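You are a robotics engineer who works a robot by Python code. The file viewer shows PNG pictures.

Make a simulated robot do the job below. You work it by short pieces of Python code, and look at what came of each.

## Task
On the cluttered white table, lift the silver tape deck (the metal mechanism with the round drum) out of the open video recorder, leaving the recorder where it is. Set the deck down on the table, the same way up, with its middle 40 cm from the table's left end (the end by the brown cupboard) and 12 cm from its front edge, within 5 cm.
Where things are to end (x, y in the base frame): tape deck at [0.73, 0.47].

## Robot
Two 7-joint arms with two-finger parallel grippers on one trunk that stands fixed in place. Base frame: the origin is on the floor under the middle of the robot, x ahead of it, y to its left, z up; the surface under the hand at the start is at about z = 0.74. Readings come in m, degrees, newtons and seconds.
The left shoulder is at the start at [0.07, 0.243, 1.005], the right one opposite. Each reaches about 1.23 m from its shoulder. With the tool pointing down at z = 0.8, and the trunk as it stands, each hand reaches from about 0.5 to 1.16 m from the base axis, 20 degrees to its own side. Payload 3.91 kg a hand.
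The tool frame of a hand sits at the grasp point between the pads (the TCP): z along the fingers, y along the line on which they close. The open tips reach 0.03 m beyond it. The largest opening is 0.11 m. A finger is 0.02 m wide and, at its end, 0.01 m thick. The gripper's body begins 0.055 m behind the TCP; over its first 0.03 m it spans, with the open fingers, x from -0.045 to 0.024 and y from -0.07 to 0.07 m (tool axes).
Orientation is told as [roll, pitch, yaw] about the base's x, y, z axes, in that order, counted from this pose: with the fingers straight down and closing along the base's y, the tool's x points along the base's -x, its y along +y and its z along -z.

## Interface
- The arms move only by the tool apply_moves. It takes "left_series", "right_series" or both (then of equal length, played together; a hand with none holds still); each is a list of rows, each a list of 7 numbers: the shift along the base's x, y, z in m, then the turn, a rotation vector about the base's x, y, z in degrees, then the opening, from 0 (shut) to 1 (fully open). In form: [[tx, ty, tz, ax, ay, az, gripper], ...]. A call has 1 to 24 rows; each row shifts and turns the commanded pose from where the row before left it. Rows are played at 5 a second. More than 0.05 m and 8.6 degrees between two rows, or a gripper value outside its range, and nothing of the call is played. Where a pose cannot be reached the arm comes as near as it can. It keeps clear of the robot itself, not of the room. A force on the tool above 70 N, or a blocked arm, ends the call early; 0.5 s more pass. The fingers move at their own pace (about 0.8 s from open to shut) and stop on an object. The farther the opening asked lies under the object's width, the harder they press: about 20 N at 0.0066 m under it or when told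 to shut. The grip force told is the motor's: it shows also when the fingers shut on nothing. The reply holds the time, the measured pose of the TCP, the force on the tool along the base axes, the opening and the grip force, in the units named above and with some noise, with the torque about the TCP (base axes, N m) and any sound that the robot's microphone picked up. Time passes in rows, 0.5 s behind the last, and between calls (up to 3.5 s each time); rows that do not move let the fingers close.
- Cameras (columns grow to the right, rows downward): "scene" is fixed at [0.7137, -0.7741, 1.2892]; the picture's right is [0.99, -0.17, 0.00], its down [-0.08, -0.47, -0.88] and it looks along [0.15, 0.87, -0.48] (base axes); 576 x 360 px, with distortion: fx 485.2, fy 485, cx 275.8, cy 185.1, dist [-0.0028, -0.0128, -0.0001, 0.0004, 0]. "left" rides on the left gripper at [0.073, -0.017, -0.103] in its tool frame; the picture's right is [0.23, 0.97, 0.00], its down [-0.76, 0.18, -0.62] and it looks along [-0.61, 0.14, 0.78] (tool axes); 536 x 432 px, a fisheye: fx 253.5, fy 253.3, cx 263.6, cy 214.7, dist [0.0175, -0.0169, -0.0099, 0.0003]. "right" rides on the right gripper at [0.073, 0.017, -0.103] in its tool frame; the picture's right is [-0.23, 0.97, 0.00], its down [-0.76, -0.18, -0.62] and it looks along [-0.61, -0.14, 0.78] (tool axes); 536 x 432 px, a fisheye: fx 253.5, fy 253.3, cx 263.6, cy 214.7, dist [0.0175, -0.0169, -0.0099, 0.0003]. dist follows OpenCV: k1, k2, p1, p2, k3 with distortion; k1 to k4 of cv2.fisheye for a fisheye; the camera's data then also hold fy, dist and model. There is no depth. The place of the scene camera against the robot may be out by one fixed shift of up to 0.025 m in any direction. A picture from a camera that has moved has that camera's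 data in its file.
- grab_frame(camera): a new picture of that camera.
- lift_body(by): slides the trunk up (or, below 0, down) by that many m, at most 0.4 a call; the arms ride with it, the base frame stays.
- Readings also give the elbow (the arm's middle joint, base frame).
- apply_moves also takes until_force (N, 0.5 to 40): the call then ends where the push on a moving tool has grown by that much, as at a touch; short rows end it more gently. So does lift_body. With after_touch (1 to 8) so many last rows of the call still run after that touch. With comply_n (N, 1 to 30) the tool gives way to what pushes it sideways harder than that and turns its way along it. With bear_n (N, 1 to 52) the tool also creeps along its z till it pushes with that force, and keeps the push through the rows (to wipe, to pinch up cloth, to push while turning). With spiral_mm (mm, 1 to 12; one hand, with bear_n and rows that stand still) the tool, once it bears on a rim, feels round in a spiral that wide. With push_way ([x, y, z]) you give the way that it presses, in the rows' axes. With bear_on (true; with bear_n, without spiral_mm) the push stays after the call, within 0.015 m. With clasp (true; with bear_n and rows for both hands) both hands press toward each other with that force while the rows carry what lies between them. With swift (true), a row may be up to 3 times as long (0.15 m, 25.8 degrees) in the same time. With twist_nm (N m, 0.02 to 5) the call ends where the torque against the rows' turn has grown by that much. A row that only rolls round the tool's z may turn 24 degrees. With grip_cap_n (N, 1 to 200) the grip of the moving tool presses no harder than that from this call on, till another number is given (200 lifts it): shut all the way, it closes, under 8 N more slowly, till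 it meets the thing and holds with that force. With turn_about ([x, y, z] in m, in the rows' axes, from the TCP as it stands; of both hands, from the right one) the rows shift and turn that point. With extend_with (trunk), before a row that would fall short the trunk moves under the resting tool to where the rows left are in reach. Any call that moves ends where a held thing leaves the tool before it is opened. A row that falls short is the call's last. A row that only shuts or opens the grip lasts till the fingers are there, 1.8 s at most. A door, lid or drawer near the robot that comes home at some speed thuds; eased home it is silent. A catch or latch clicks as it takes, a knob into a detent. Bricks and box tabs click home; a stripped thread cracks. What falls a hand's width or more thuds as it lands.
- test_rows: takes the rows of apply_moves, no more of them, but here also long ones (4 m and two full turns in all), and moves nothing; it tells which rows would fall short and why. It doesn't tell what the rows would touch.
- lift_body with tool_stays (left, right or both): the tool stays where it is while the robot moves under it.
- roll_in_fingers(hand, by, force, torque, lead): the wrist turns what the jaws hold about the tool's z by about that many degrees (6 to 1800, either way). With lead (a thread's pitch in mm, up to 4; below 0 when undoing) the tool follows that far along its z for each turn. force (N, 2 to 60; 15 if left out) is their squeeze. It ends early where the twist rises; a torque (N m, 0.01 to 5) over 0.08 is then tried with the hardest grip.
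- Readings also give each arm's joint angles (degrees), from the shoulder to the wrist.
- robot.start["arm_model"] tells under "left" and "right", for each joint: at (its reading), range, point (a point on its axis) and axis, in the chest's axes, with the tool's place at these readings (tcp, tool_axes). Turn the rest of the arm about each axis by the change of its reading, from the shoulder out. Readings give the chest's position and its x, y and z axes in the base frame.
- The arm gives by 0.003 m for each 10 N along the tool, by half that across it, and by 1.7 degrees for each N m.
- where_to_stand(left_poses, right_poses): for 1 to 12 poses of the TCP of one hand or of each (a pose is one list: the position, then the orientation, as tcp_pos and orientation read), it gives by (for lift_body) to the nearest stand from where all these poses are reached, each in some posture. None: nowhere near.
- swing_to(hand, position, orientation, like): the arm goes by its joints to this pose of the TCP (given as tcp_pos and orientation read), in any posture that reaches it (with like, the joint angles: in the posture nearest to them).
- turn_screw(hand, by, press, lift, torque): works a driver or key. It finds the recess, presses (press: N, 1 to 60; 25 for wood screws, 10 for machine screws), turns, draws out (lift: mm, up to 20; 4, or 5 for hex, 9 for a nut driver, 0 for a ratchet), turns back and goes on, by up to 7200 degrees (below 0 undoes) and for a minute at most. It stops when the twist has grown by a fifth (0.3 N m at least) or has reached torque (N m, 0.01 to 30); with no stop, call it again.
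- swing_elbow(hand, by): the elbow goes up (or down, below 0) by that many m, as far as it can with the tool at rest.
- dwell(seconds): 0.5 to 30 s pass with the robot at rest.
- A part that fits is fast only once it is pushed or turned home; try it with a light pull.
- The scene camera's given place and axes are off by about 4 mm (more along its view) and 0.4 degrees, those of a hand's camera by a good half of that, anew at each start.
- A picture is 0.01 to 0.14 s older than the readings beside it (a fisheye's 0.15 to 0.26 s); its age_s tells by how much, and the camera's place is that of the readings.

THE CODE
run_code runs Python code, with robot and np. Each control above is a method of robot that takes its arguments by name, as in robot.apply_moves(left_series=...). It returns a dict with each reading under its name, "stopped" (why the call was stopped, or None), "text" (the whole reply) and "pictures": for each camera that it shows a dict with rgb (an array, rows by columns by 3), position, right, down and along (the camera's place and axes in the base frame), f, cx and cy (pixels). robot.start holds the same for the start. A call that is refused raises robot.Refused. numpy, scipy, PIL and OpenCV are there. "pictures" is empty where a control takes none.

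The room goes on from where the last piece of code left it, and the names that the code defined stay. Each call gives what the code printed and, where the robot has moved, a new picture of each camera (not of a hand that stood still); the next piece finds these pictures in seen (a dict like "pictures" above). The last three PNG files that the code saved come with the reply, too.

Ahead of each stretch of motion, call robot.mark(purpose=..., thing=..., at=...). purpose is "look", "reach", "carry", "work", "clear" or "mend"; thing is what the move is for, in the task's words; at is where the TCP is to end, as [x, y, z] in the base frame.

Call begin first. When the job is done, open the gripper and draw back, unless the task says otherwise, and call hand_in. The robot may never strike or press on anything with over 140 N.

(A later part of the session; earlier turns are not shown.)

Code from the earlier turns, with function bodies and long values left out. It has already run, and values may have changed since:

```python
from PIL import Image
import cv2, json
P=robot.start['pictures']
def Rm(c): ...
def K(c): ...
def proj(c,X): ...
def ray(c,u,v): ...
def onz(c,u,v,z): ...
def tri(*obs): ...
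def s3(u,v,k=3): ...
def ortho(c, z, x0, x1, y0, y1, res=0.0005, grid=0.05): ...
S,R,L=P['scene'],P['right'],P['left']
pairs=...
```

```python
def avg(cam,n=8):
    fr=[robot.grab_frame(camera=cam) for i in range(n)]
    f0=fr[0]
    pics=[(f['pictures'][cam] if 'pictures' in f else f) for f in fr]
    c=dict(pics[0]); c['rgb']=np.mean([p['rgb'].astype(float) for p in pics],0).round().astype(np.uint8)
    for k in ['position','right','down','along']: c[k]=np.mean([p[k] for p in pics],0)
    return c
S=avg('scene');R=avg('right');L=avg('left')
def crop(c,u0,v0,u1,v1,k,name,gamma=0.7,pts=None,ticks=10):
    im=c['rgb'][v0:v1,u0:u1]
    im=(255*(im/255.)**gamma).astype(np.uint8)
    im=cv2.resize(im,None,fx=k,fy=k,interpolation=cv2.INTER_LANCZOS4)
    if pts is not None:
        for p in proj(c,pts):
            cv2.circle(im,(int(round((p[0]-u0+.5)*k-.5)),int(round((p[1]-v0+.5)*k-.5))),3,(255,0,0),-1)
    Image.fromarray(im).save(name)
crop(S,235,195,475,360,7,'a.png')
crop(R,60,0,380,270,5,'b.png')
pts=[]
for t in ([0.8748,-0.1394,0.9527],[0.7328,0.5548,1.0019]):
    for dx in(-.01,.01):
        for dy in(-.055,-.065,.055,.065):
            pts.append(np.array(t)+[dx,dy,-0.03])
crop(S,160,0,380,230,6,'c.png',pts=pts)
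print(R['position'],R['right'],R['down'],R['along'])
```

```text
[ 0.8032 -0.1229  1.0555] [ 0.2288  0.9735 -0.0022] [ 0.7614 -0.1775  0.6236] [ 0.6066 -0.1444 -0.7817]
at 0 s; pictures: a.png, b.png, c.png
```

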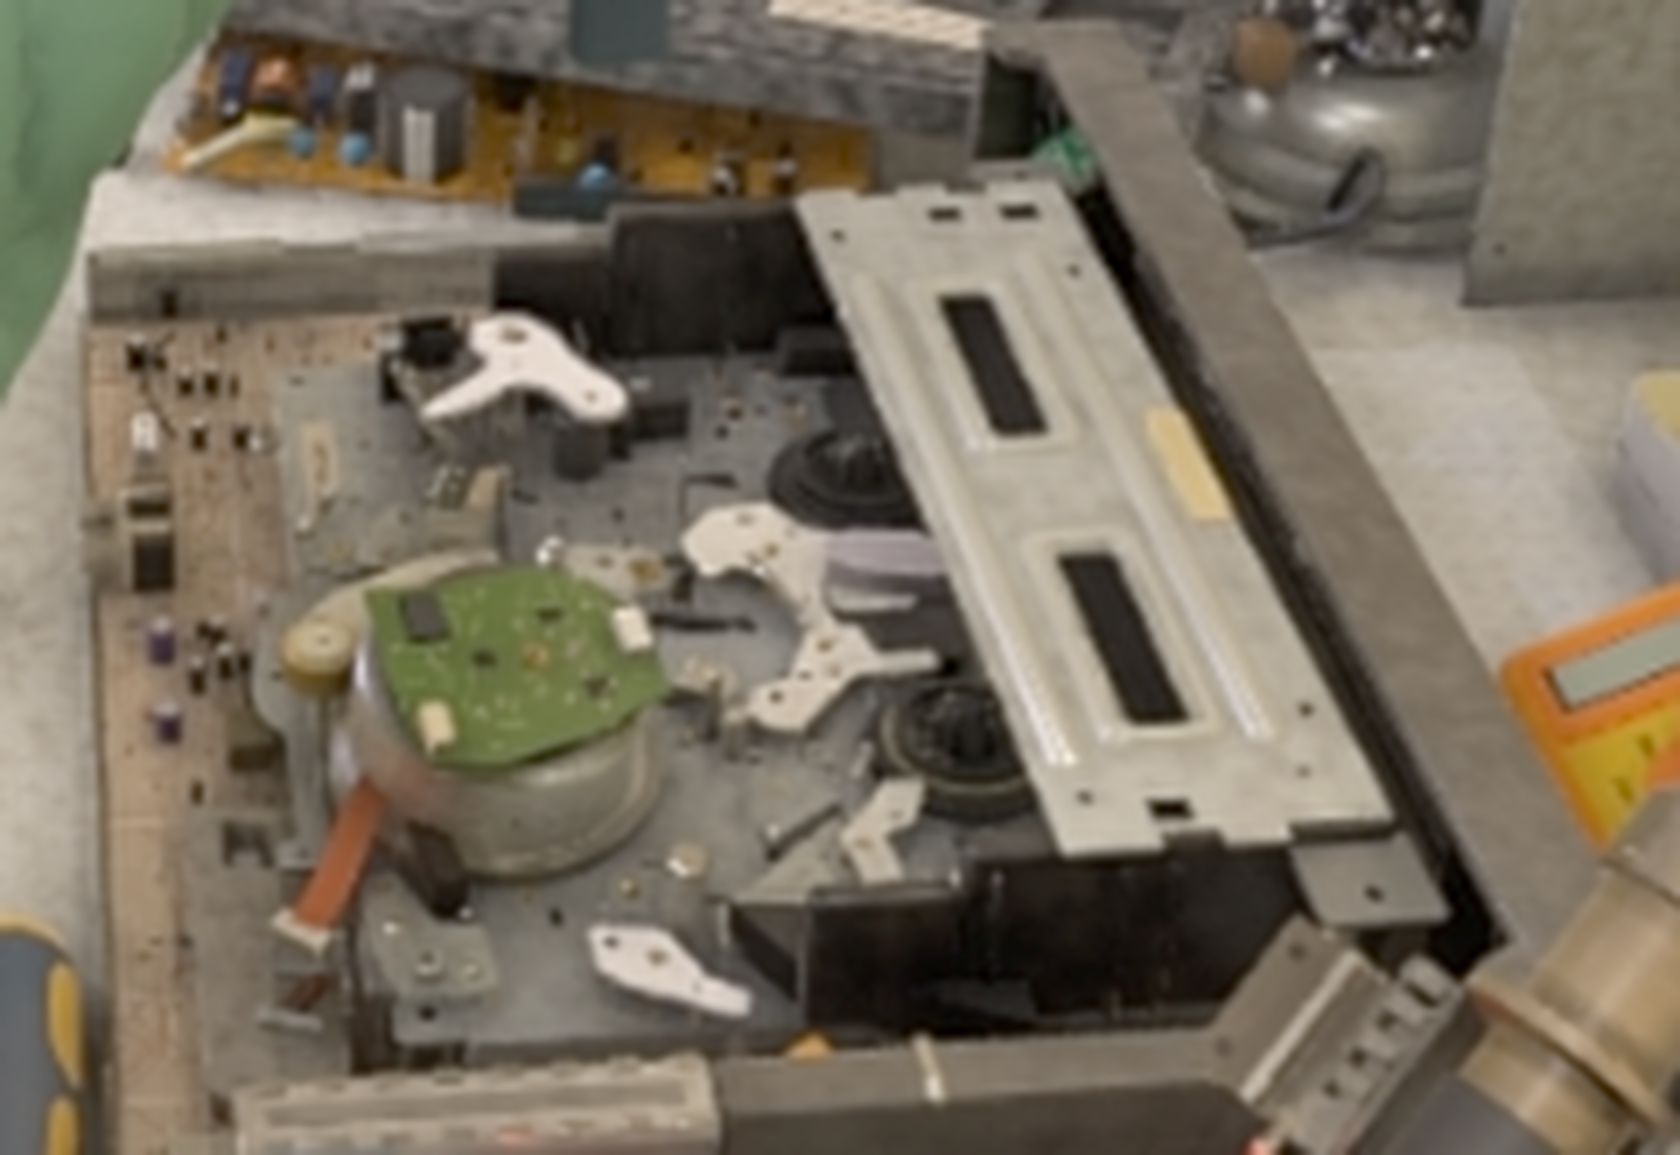

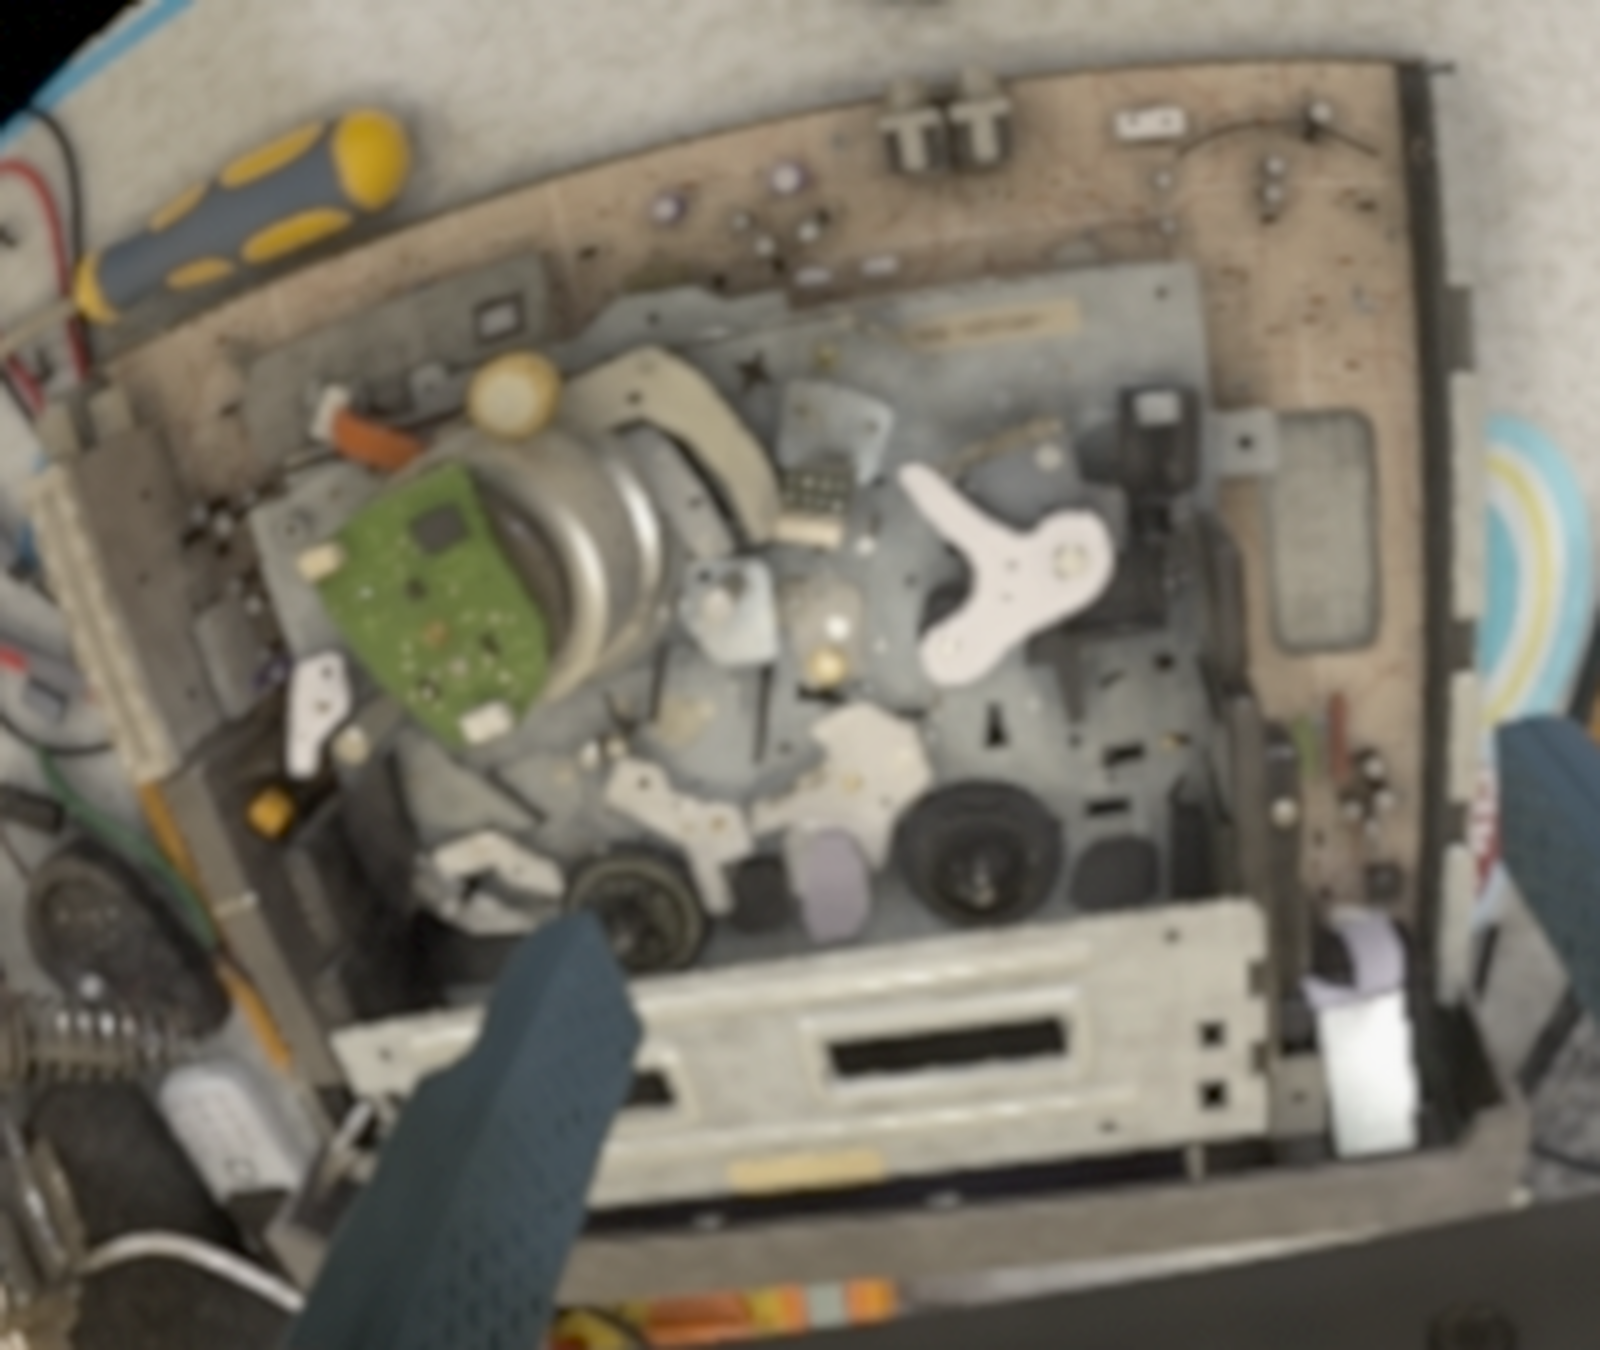

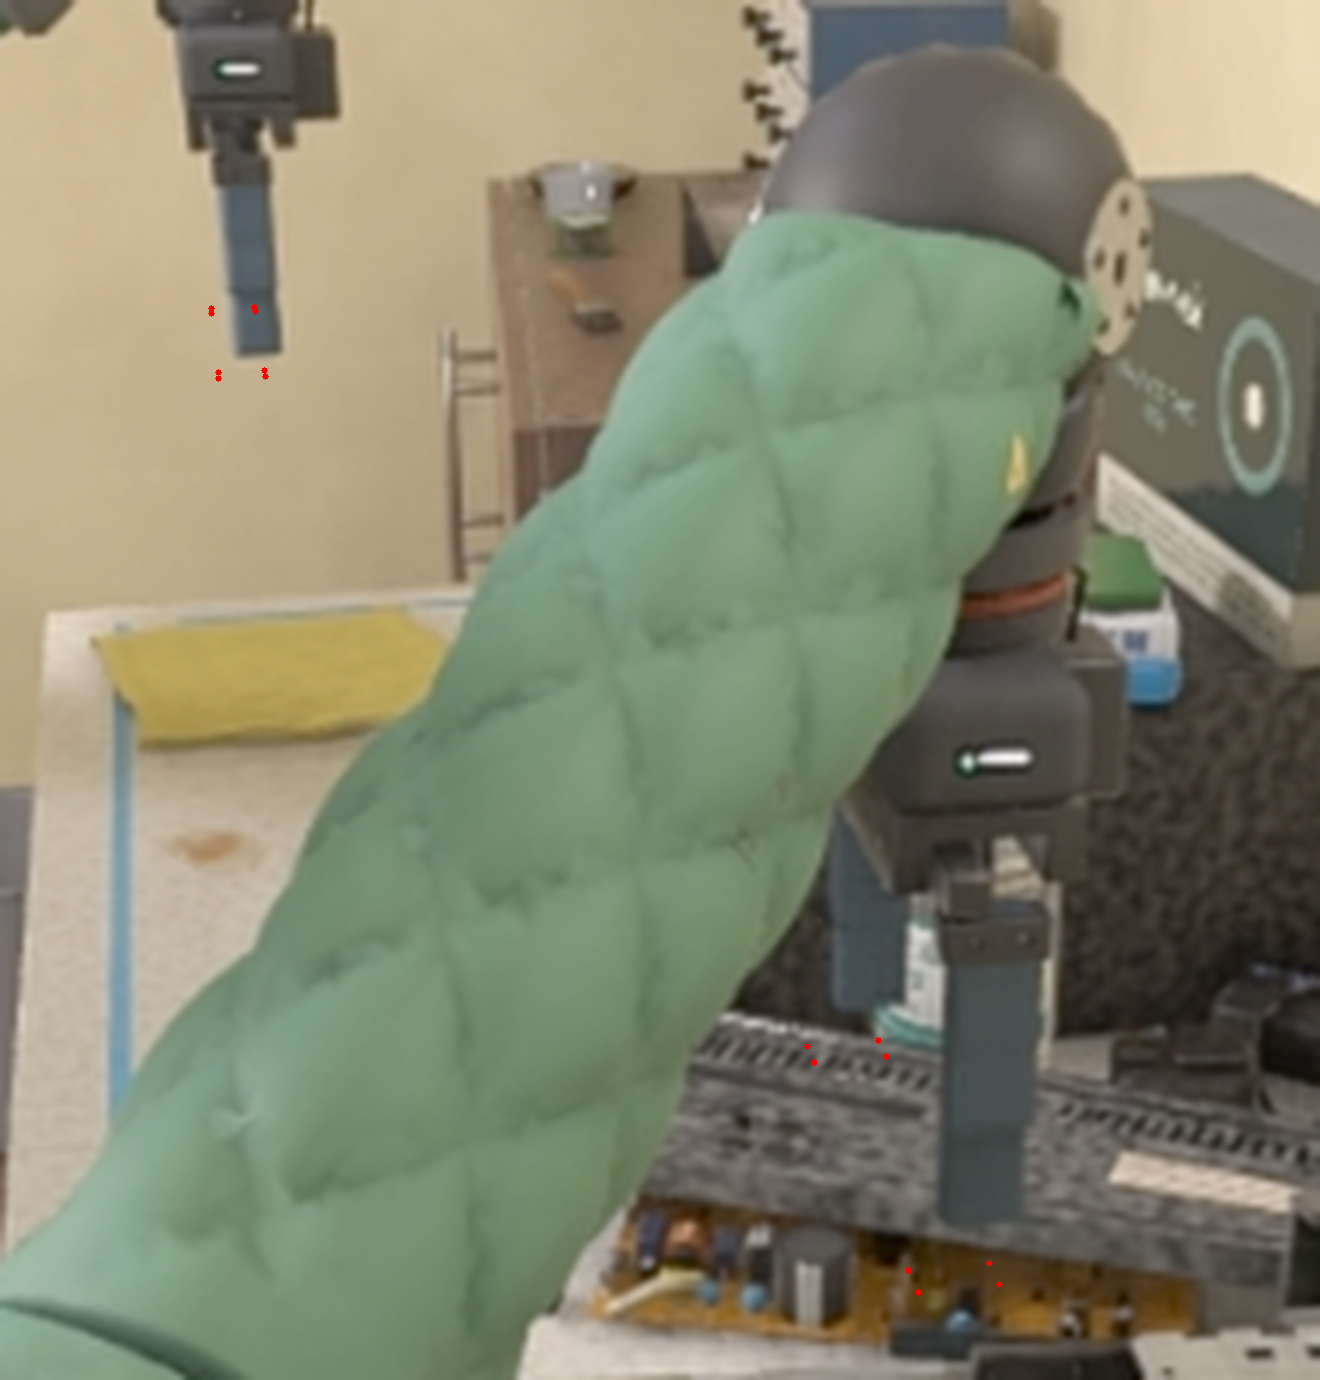

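```python
from scipy.optimize import least_squares
from scipy.spatial.transform import Rotation as Rot
def cv_(u,v,u0,v0,k): return ((u+.5)/k-.5+u0,(v+.5)/k-.5+v0)
A=lambda u,v:cv_(u,v,235,195,7); B=lambda u,v:cv_(u,v,60,0,5); C=lambda u,v:cv_(u,v,160,0,6)
prs={'lever pivot':((513,333),(1070,560)),'lever tipA':((428,412),(910,472)),'lever holeB':((592,397),(955,647)),
'roller':((320,635),(507,402)),'chip':((424,615),(438,527)),'conn1':((632,625),(486,722)),'conn2':((436,722),(319,563)),'pcb centre':((535,657),(433,633)),'pcb dot':((483,658),(415,588)),
'pcb cornerA':((366,593),(463,460)),'pcb cornerB':((670,690),(457,748)),
'br hole NL':((838,235),(1172,936)),'br hole FL':((1074,270),(1108,1126)),'br sq1':((944,214),(1212,1034)),'br sq2':((1019,211),(1213,1095)),
'br NR corner':((1060,853),(332,1033)),'br hole NR':((1085,797),(386,1054)),'br NL corner':((797,198),(1260,900)),
'slot a':((940,296),(1068,1016)),'slot b':((988,294),(1070,1052)),'slot c':((1045,432),(832,1080)),'slot d':((995,435),(826,1043)),
'tape':((1187,465),(807,1170)),'wsmall hole':((610,942),(327,672)),'wsmall hole2':((657,957),(324,712)),'plate hole FL':((296,380),(1161,292)),
'label':((320,465),(1000,322)),'cap1':((161,635),(787,178)),'cap2':((166,718),(666,209)),'white conn':((146,430),(1150,124)),
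'cam hole':((776,695),(645,783)),'cam hole2':((826,646),(718,824)),'gold':((645,570),(826,666)),'orange':((810,1045),(270,810)),'band':((928,1068),(233,905)),'ribbon end':((303,928),(329,413)),
'stud':((686,858),(350,745)),'rec FL top':((92,257),(1428,62))}
tR=np.array([0.8748,-0.1394,0.9527]);tL=np.array([0.7328,0.5548,1.0019])
known=[(tR+[-.01,-.061,-.03],C(943,1222)),(tR+[.01,-.061,-.03],C(1022,1219)),(tR+[-.01,.055,-.03],C(836,1009)),(tL+[-.01,-.061,-.03],C(236,356)),(tL+[.01,-.061,-.03],C(282,353))]
# table points seen in scene and left
tabl=[(C(48,613),s3(1383,277)),(C(208,847),s3(695,180)),(C(93,638),s3(1296,268)),(C(140,746),s3(991,184))]
def adj(c,d,w):
    c=dict(c);Q=Rot.from_rotvec(w).as_matrix()
    c['position']=np.array(c['position'])+d
    for k in['right','down','along']:c[k]=Q@np.array(c[k])
    return c
def res(p):
    s=adj(S,p[:3],p[3:6]);r=adj(R,p[6:9],p[9:12]);l=adj(L,p[12:15],p[15:18]);o=[]
    for n,(a,b) in prs.items():
        X,e=tri((s,*A(*a)),(r,*B(*b)));o+=list(proj(s,X)[0]-A(*a))+list(proj(r,X)[0]-B(*b))
    for X,uv in known:o+=list((proj(s,X)[0]-uv)/1.0)
    for a,b in tabl:
        X,e=tri((s,*a),(l,*b));o+=list(proj(s,X)[0]-a)+list(proj(l,X)[0]-b)+[(X[2]-.741)/.005]
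    o=list(np.array(o)/0.5)
    o+=list(p[:3]/.015)+list(p[3:6]/np.radians(.3))+list(p[6:9]/.0015)+list(p[9:12]/np.radians(.2))+list(p[12:15]/.0015)+list(p[15:18]/np.radians(.2))
    return np.array(o)
sol=least_squares(res,np.zeros(18),loss='soft_l1',x_scale=0.01);p=sol.x
print(p[:3],np.degrees(p[3:6]),p[6:9],np.degrees(p[9:12]),p[12:15],np.degrees(p[15:18]))
pcal=p.copy()
S2=adj(S,p[:3],p[3:6]);R2=adj(R,p[6:9],p[9:12]);L2=adj(L,p[12:15],p[15:18])
F={}
for n,(a,b) in prs.items():
    X,e=tri((S2,*A(*a)),(R2,*B(*b)));F[n]=X;print(n,X.round(4),np.round(e[0],4))
for a,b in tabl: print(tri((S2,*a),(L2,*b)))
for X,uv in known: print(proj(S2,X)[0]-uv)
```

```text
[-0.00710596 -0.01412433 -0.00730321] [ 0.0856612   0.40736845 -0.00392879] [-0.00066681 -0.00010889 -0.0006235 ] [ 0.08049307  0.06263952 -0.16667268] [ 1.77613361e-03  2.43571026e-04 -6.75171726e-05] [ 0.01465289 -0.17404741 -0.10100201]
lever pivot [ 0.8713 -0.1295  0.8047] 0.0003
lever tipA [ 0.8455 -0.1557  0.8038] 0.0004
lever holeB [ 0.8843 -0.1566  0.8035] 0.0002
roller [ 0.8064 -0.2293  0.8035] 0.0003
chip [ 0.8249 -0.2458  0.8197] 0.0003
conn1 [ 0.8677 -0.2542  0.8177] 0.0001
conn2 [ 0.8216 -0.276   0.8176] 0.0002
pcb centre [ 0.8459 -0.2584  0.8158] 0.0002
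pcb dot [ 0.8351 -0.2576  0.8166] 0.0001
pcb cornerA [ 0.8143 -0.2357  0.8189] 0.0005
pcb cornerB [ 0.8729 -0.2674  0.8107] 0.0003
br hole NL [ 0.9536 -0.1251  0.8205] 0.0001
br hole FL [ 1.0048 -0.1493  0.82  ] 0.0002
br sq1 [ 0.9824 -0.1204  0.8202] 0.0001
br sq2 [ 1.0009 -0.1227  0.8202] 0.0002
br NR corner [ 0.9305 -0.3347  0.8192] 0.0002
br hole NR [ 0.9402 -0.3219  0.8199] 0.0001
br NL corner [ 0.9497 -0.1047  0.8187] 0.0001
slot a [ 0.9705 -0.1521  0.8188] 0.0002
slot b [ 0.9815 -0.1538  0.8188] 0.0004
slot c [ 0.9744 -0.2104  0.8209] 0.0001
slot d [ 0.9637 -0.2084  0.8202] 0.0004
tape [ 1.0013 -0.2265  0.8202] 0.0002
wsmall hole [ 0.8504 -0.3083  0.7844] 0.0002
wsmall hole2 [ 0.8591 -0.314   0.7846] 0.0007
plate hole FL [ 0.8236 -0.0984  0.775 ] 0.0002
label [ 0.8233 -0.1327  0.774 ] 0.0002
cap1 [ 0.7788 -0.1696  0.7582] 0.0001
cap2 [ 0.7764 -0.1975  0.7575] 0.0003
white conn [ 0.7859 -0.0911  0.759 ] 0.0001
cam hole [ 0.905  -0.2411  0.7817] 0.0001
cam hole2 [ 0.9206 -0.2274  0.7816] 0.0002
gold [ 0.8895 -0.19    0.7778] 0.0001
orange [ 0.8795 -0.3433  0.7865] 0.0009
band [ 0.8965 -0.3619  0.7972] 0.0001
ribbon end [ 0.7921 -0.2849  0.7754] 0.0004
stud [ 0.867  -0.3021  0.7979] 0.0001
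rec FL top [ 0.7796 -0.0314  0.7733] 0.0002
(array([0.60706649, 0.87068342, 0.73762008]), [np.float64(0.0002724129555303422), np.float64(0.00027241295553027825)])
(array([0.69048182, 0.49873521, 0.74074084]), [np.float64(0.0002865323003695092), np.float64(0.00028653230036959073)])
(array([0.63351671, 0.80292728, 0.74377929]), [np.float64(0.0005070282614072989), np.float64(0.0005070282614074017)])
(array([0.65885603, 0.62945784, 0.74377035]), [np.float64(0.0004738126624300082), np.float64(0.0004738126624303677)])
[-0.42431338  0.29287207]
[-0.2254587 -0.478583 ]
[0.46972921 0.73490651]
[ 0.29315048 -0.31810179]
[ 0.35870355 -0.19842341]
at 0 s; pictures: none, as the robot has not moved
```

```python
def g(im,gm=0.7): return (255*(im/255.)**gm).astype(np.uint8)
Image.fromarray(g(ortho(R2,0.82,0.75,1.08,-0.42,0.0,res=0.0003,grid=0.02))).save('a.png')
Image.fromarray(g(ortho(S2,0.82,0.75,1.08,-0.42,0.0,res=0.0003,grid=0.02))).save('b.png')
Image.fromarray(g(ortho(R2,0.775,0.75,1.08,-0.42,0.0,res=0.0003,grid=0.02))).save('c.png')
print(tri((S2,*A(1045,62)),(R2,*B(1462,1150))))
print(tri((S2,*A(1120,25)),(R2,*B(1525,1200))))
```

```text
(array([ 1.03018607, -0.06215598,  0.8247115 ]), [np.float64(0.000182692635980801), np.float64(0.00018269263598132585)])
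(array([ 1.05861416, -0.04266893,  0.82107417]), [np.float64(0.001038401224951338), np.float64(0.0010384012249512798)])
at 0 s; pictures: a.png, b.png, c.png
```

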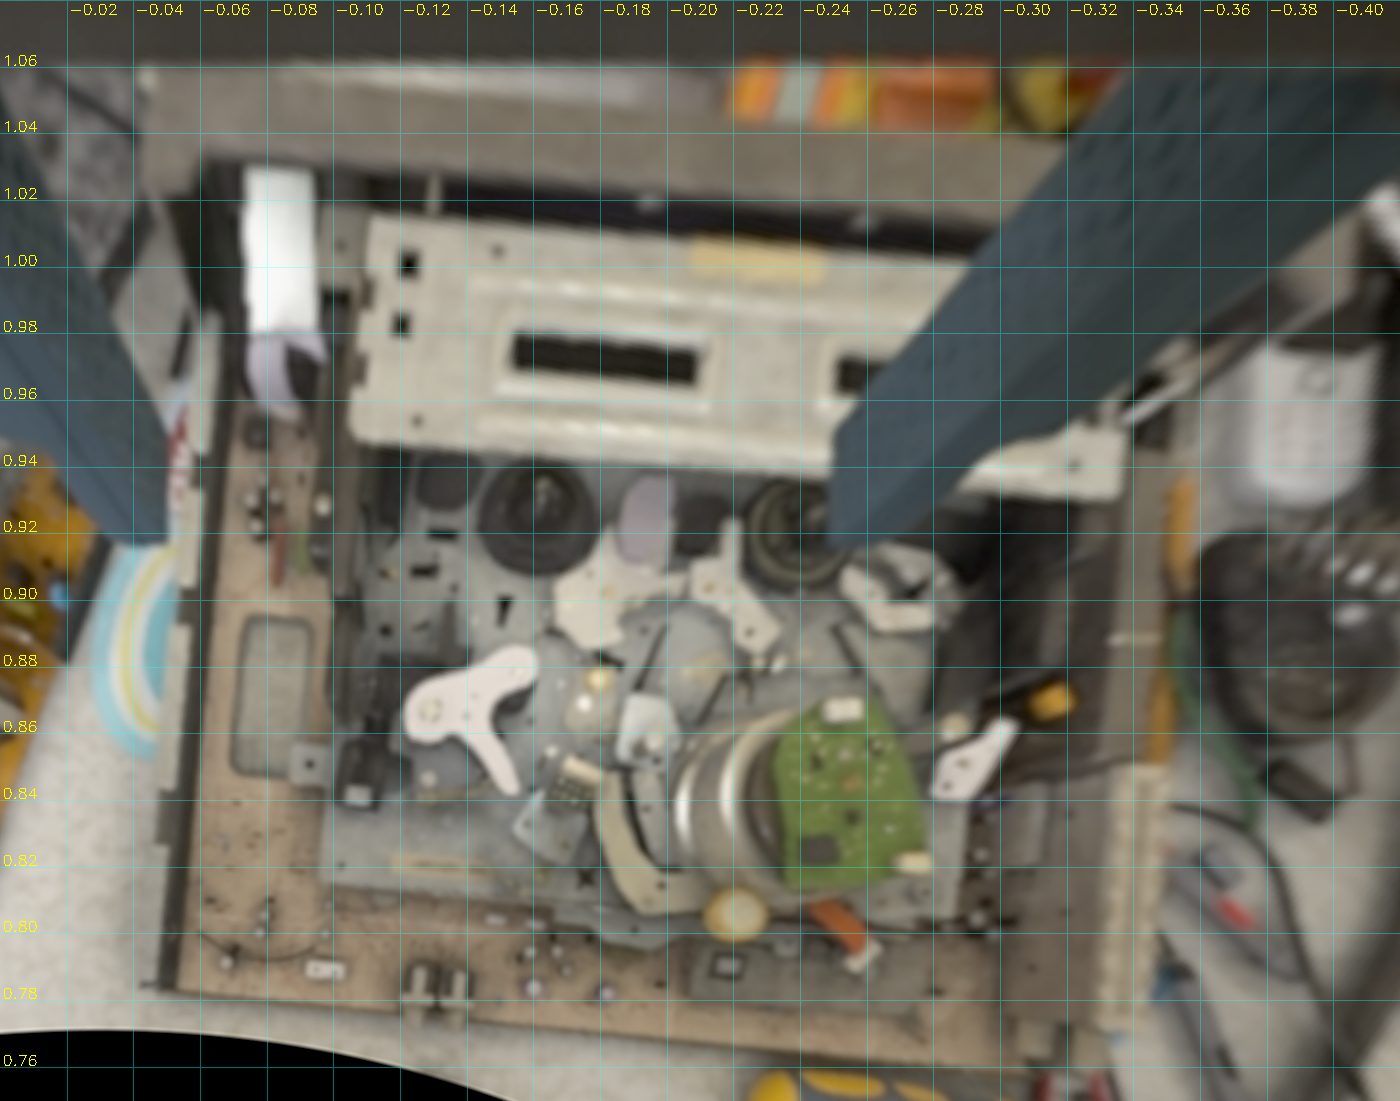

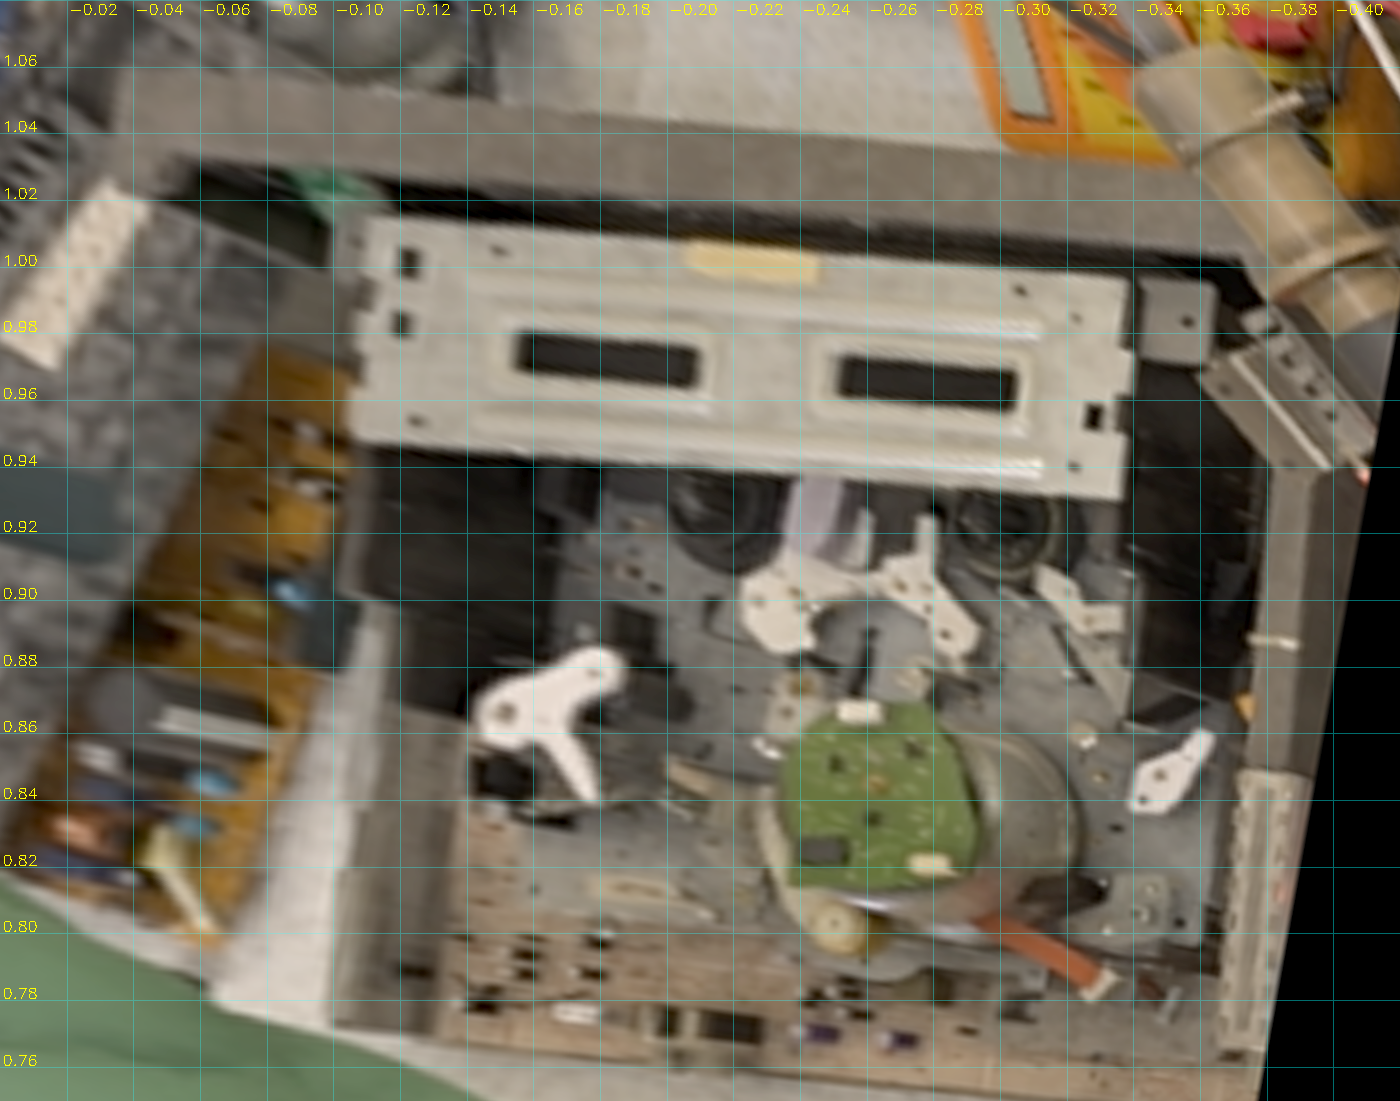

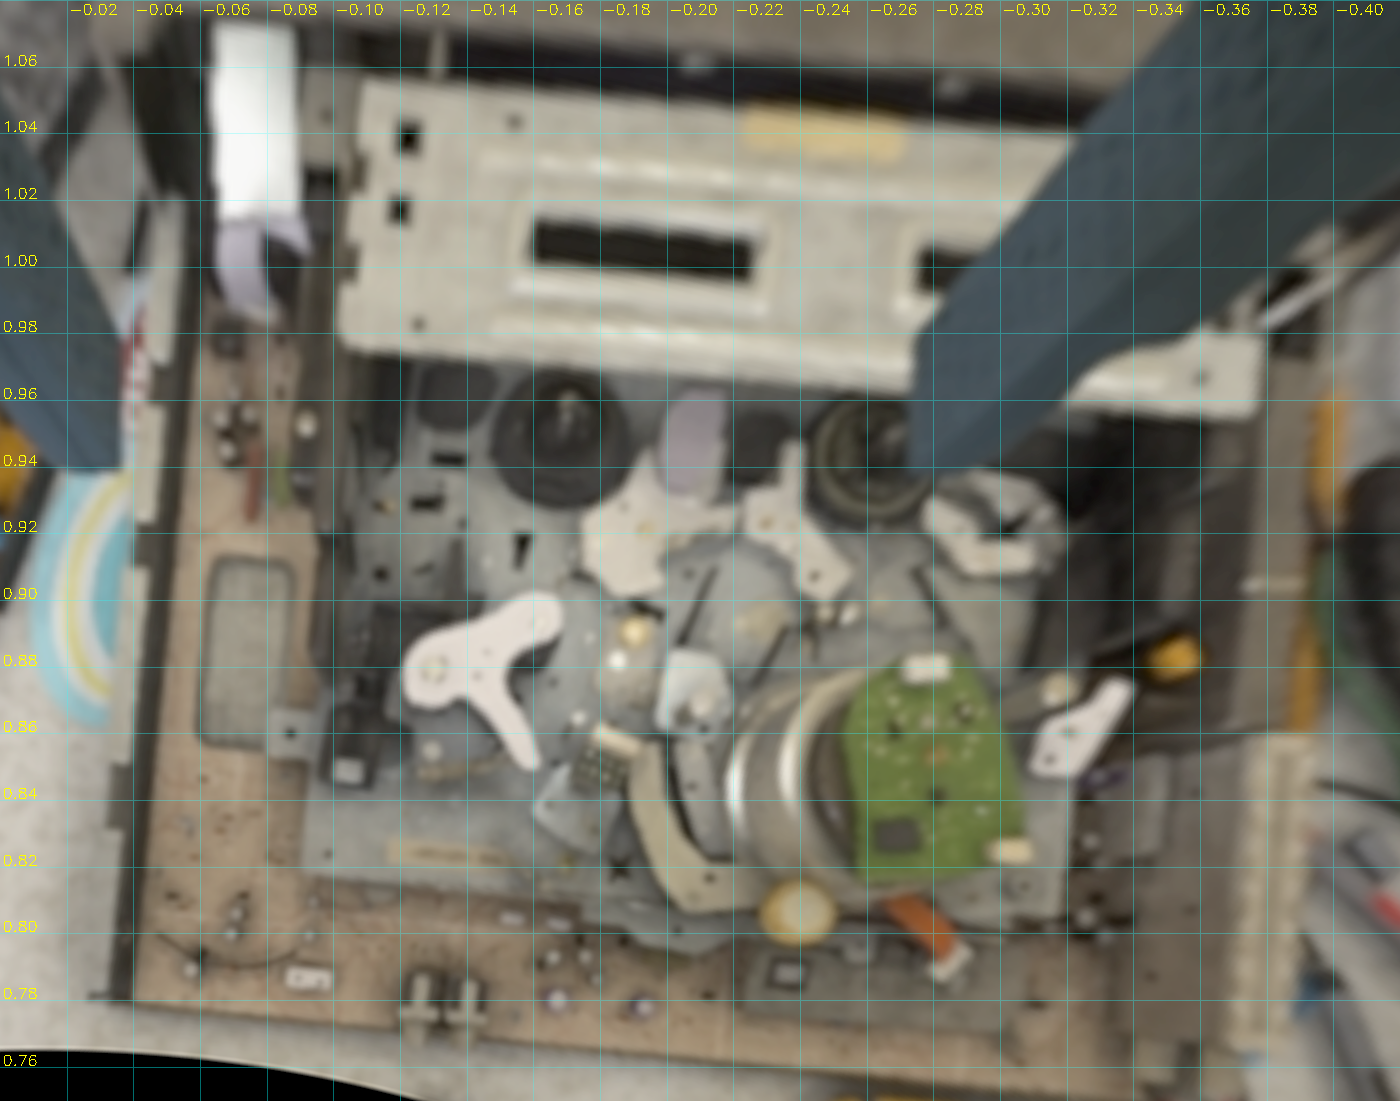

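```python
crop(S2,290,205,380,260,16,'a.png',gamma=0.5)
crop(S2,275,265,460,360,9,'b.png',gamma=0.5)
crop(R2,0,80,200,380,5,'c.png',gamma=0.5)
```

```text
at 0 s; pictures: a.png, b.png, c.png
```

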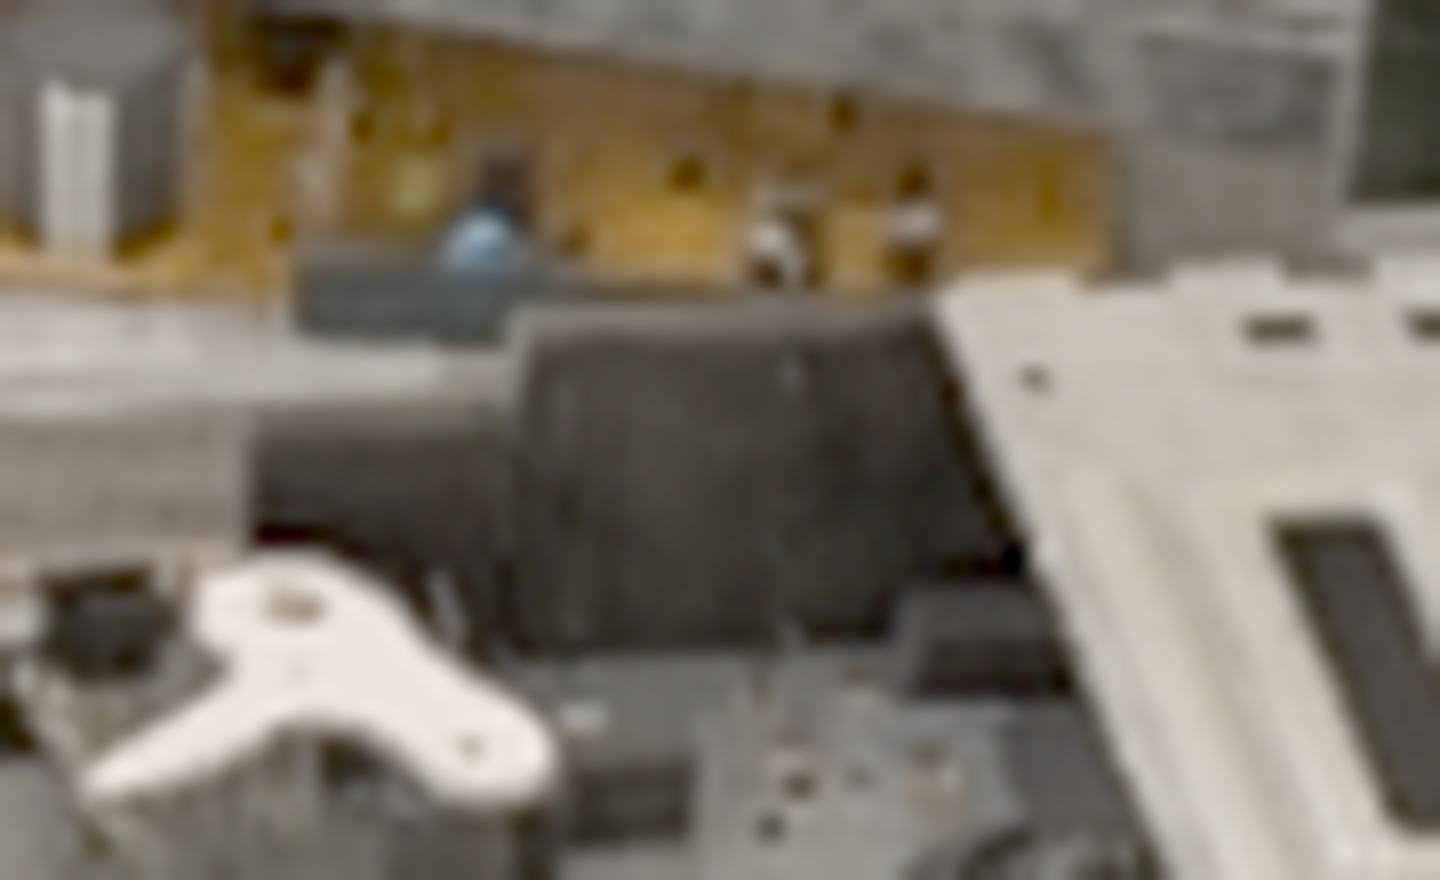

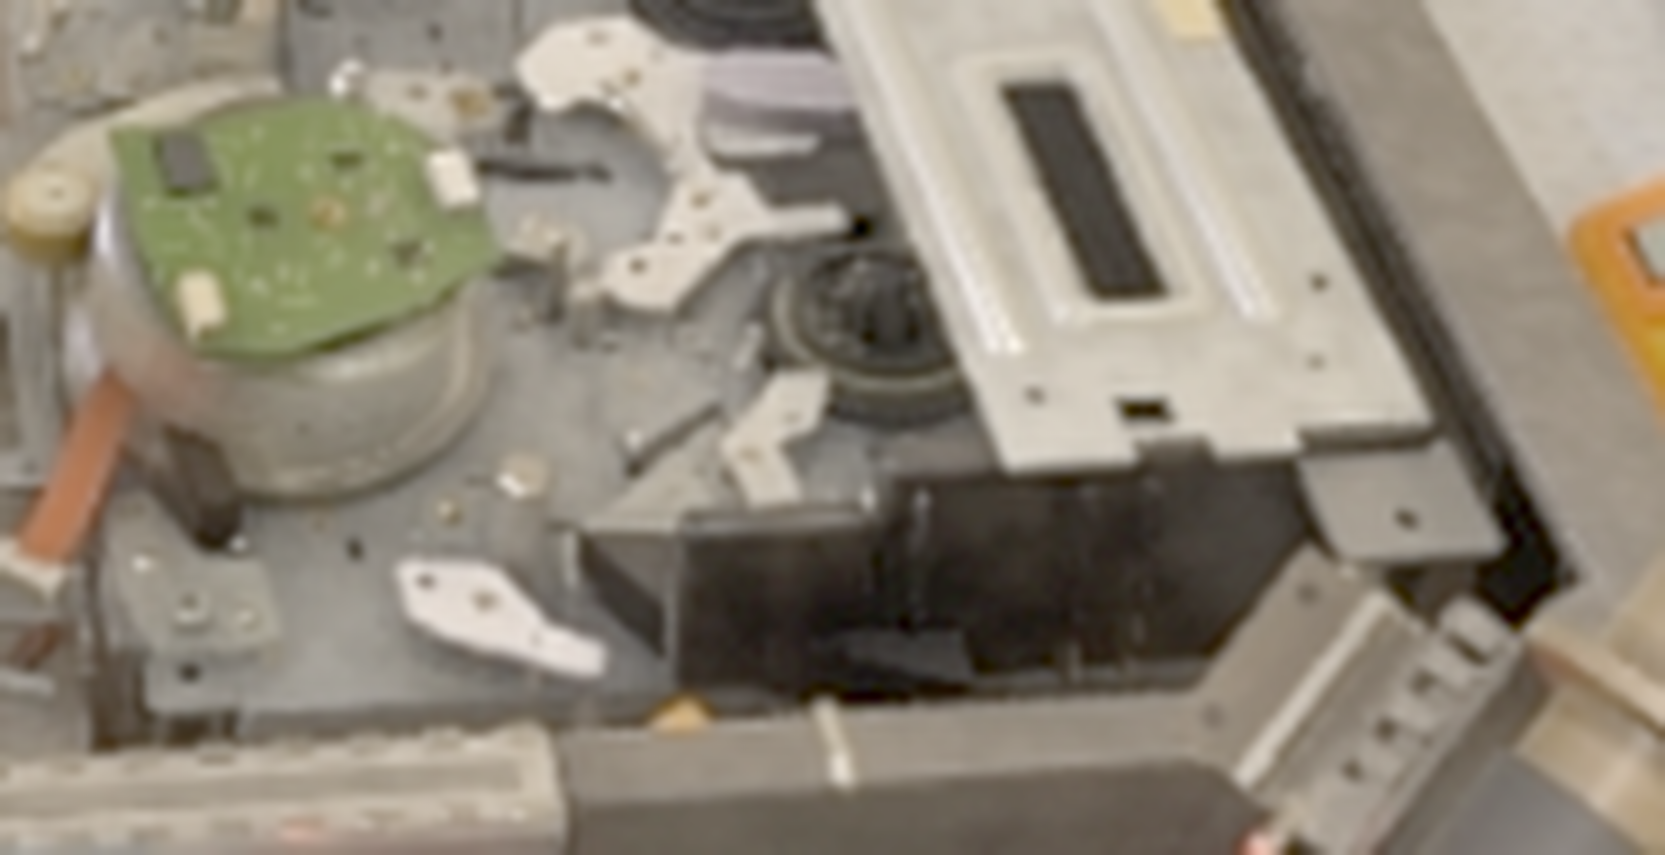

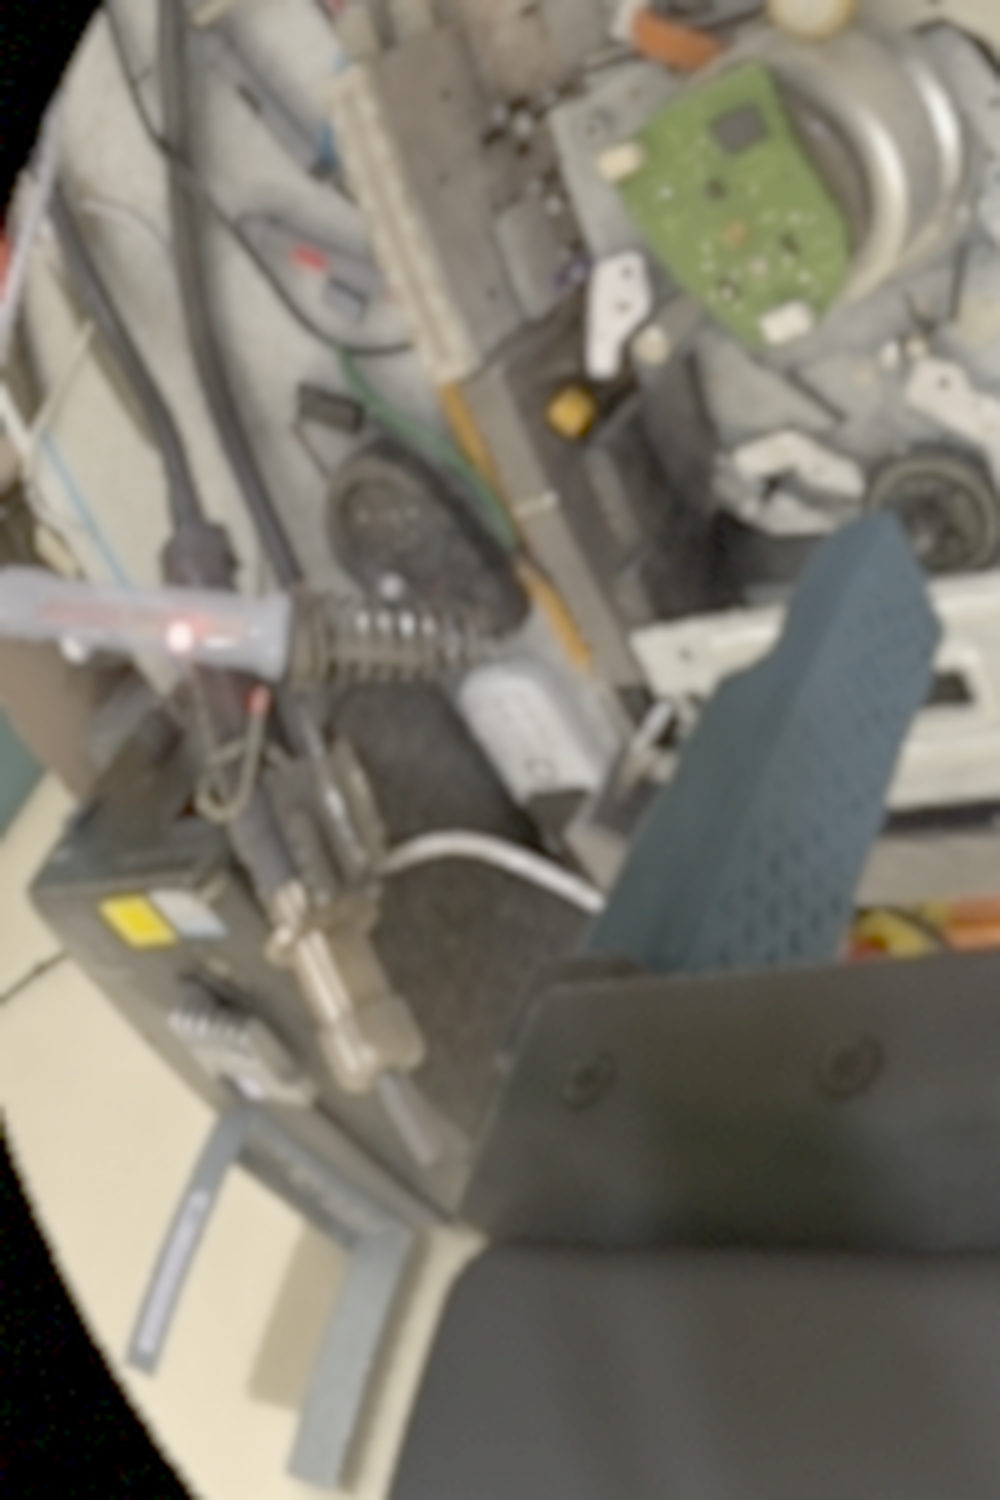

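```python
crop(R2,260,70,370,240,8,'d.png',gamma=0.5)
crop(R2,95,55,225,215,9,'e.png',gamma=0.5)
crop(S2,230,10,520,230,5,'f.png',gamma=0.6)
```

```text
at 0 s; pictures: d.png, e.png, f.png
```

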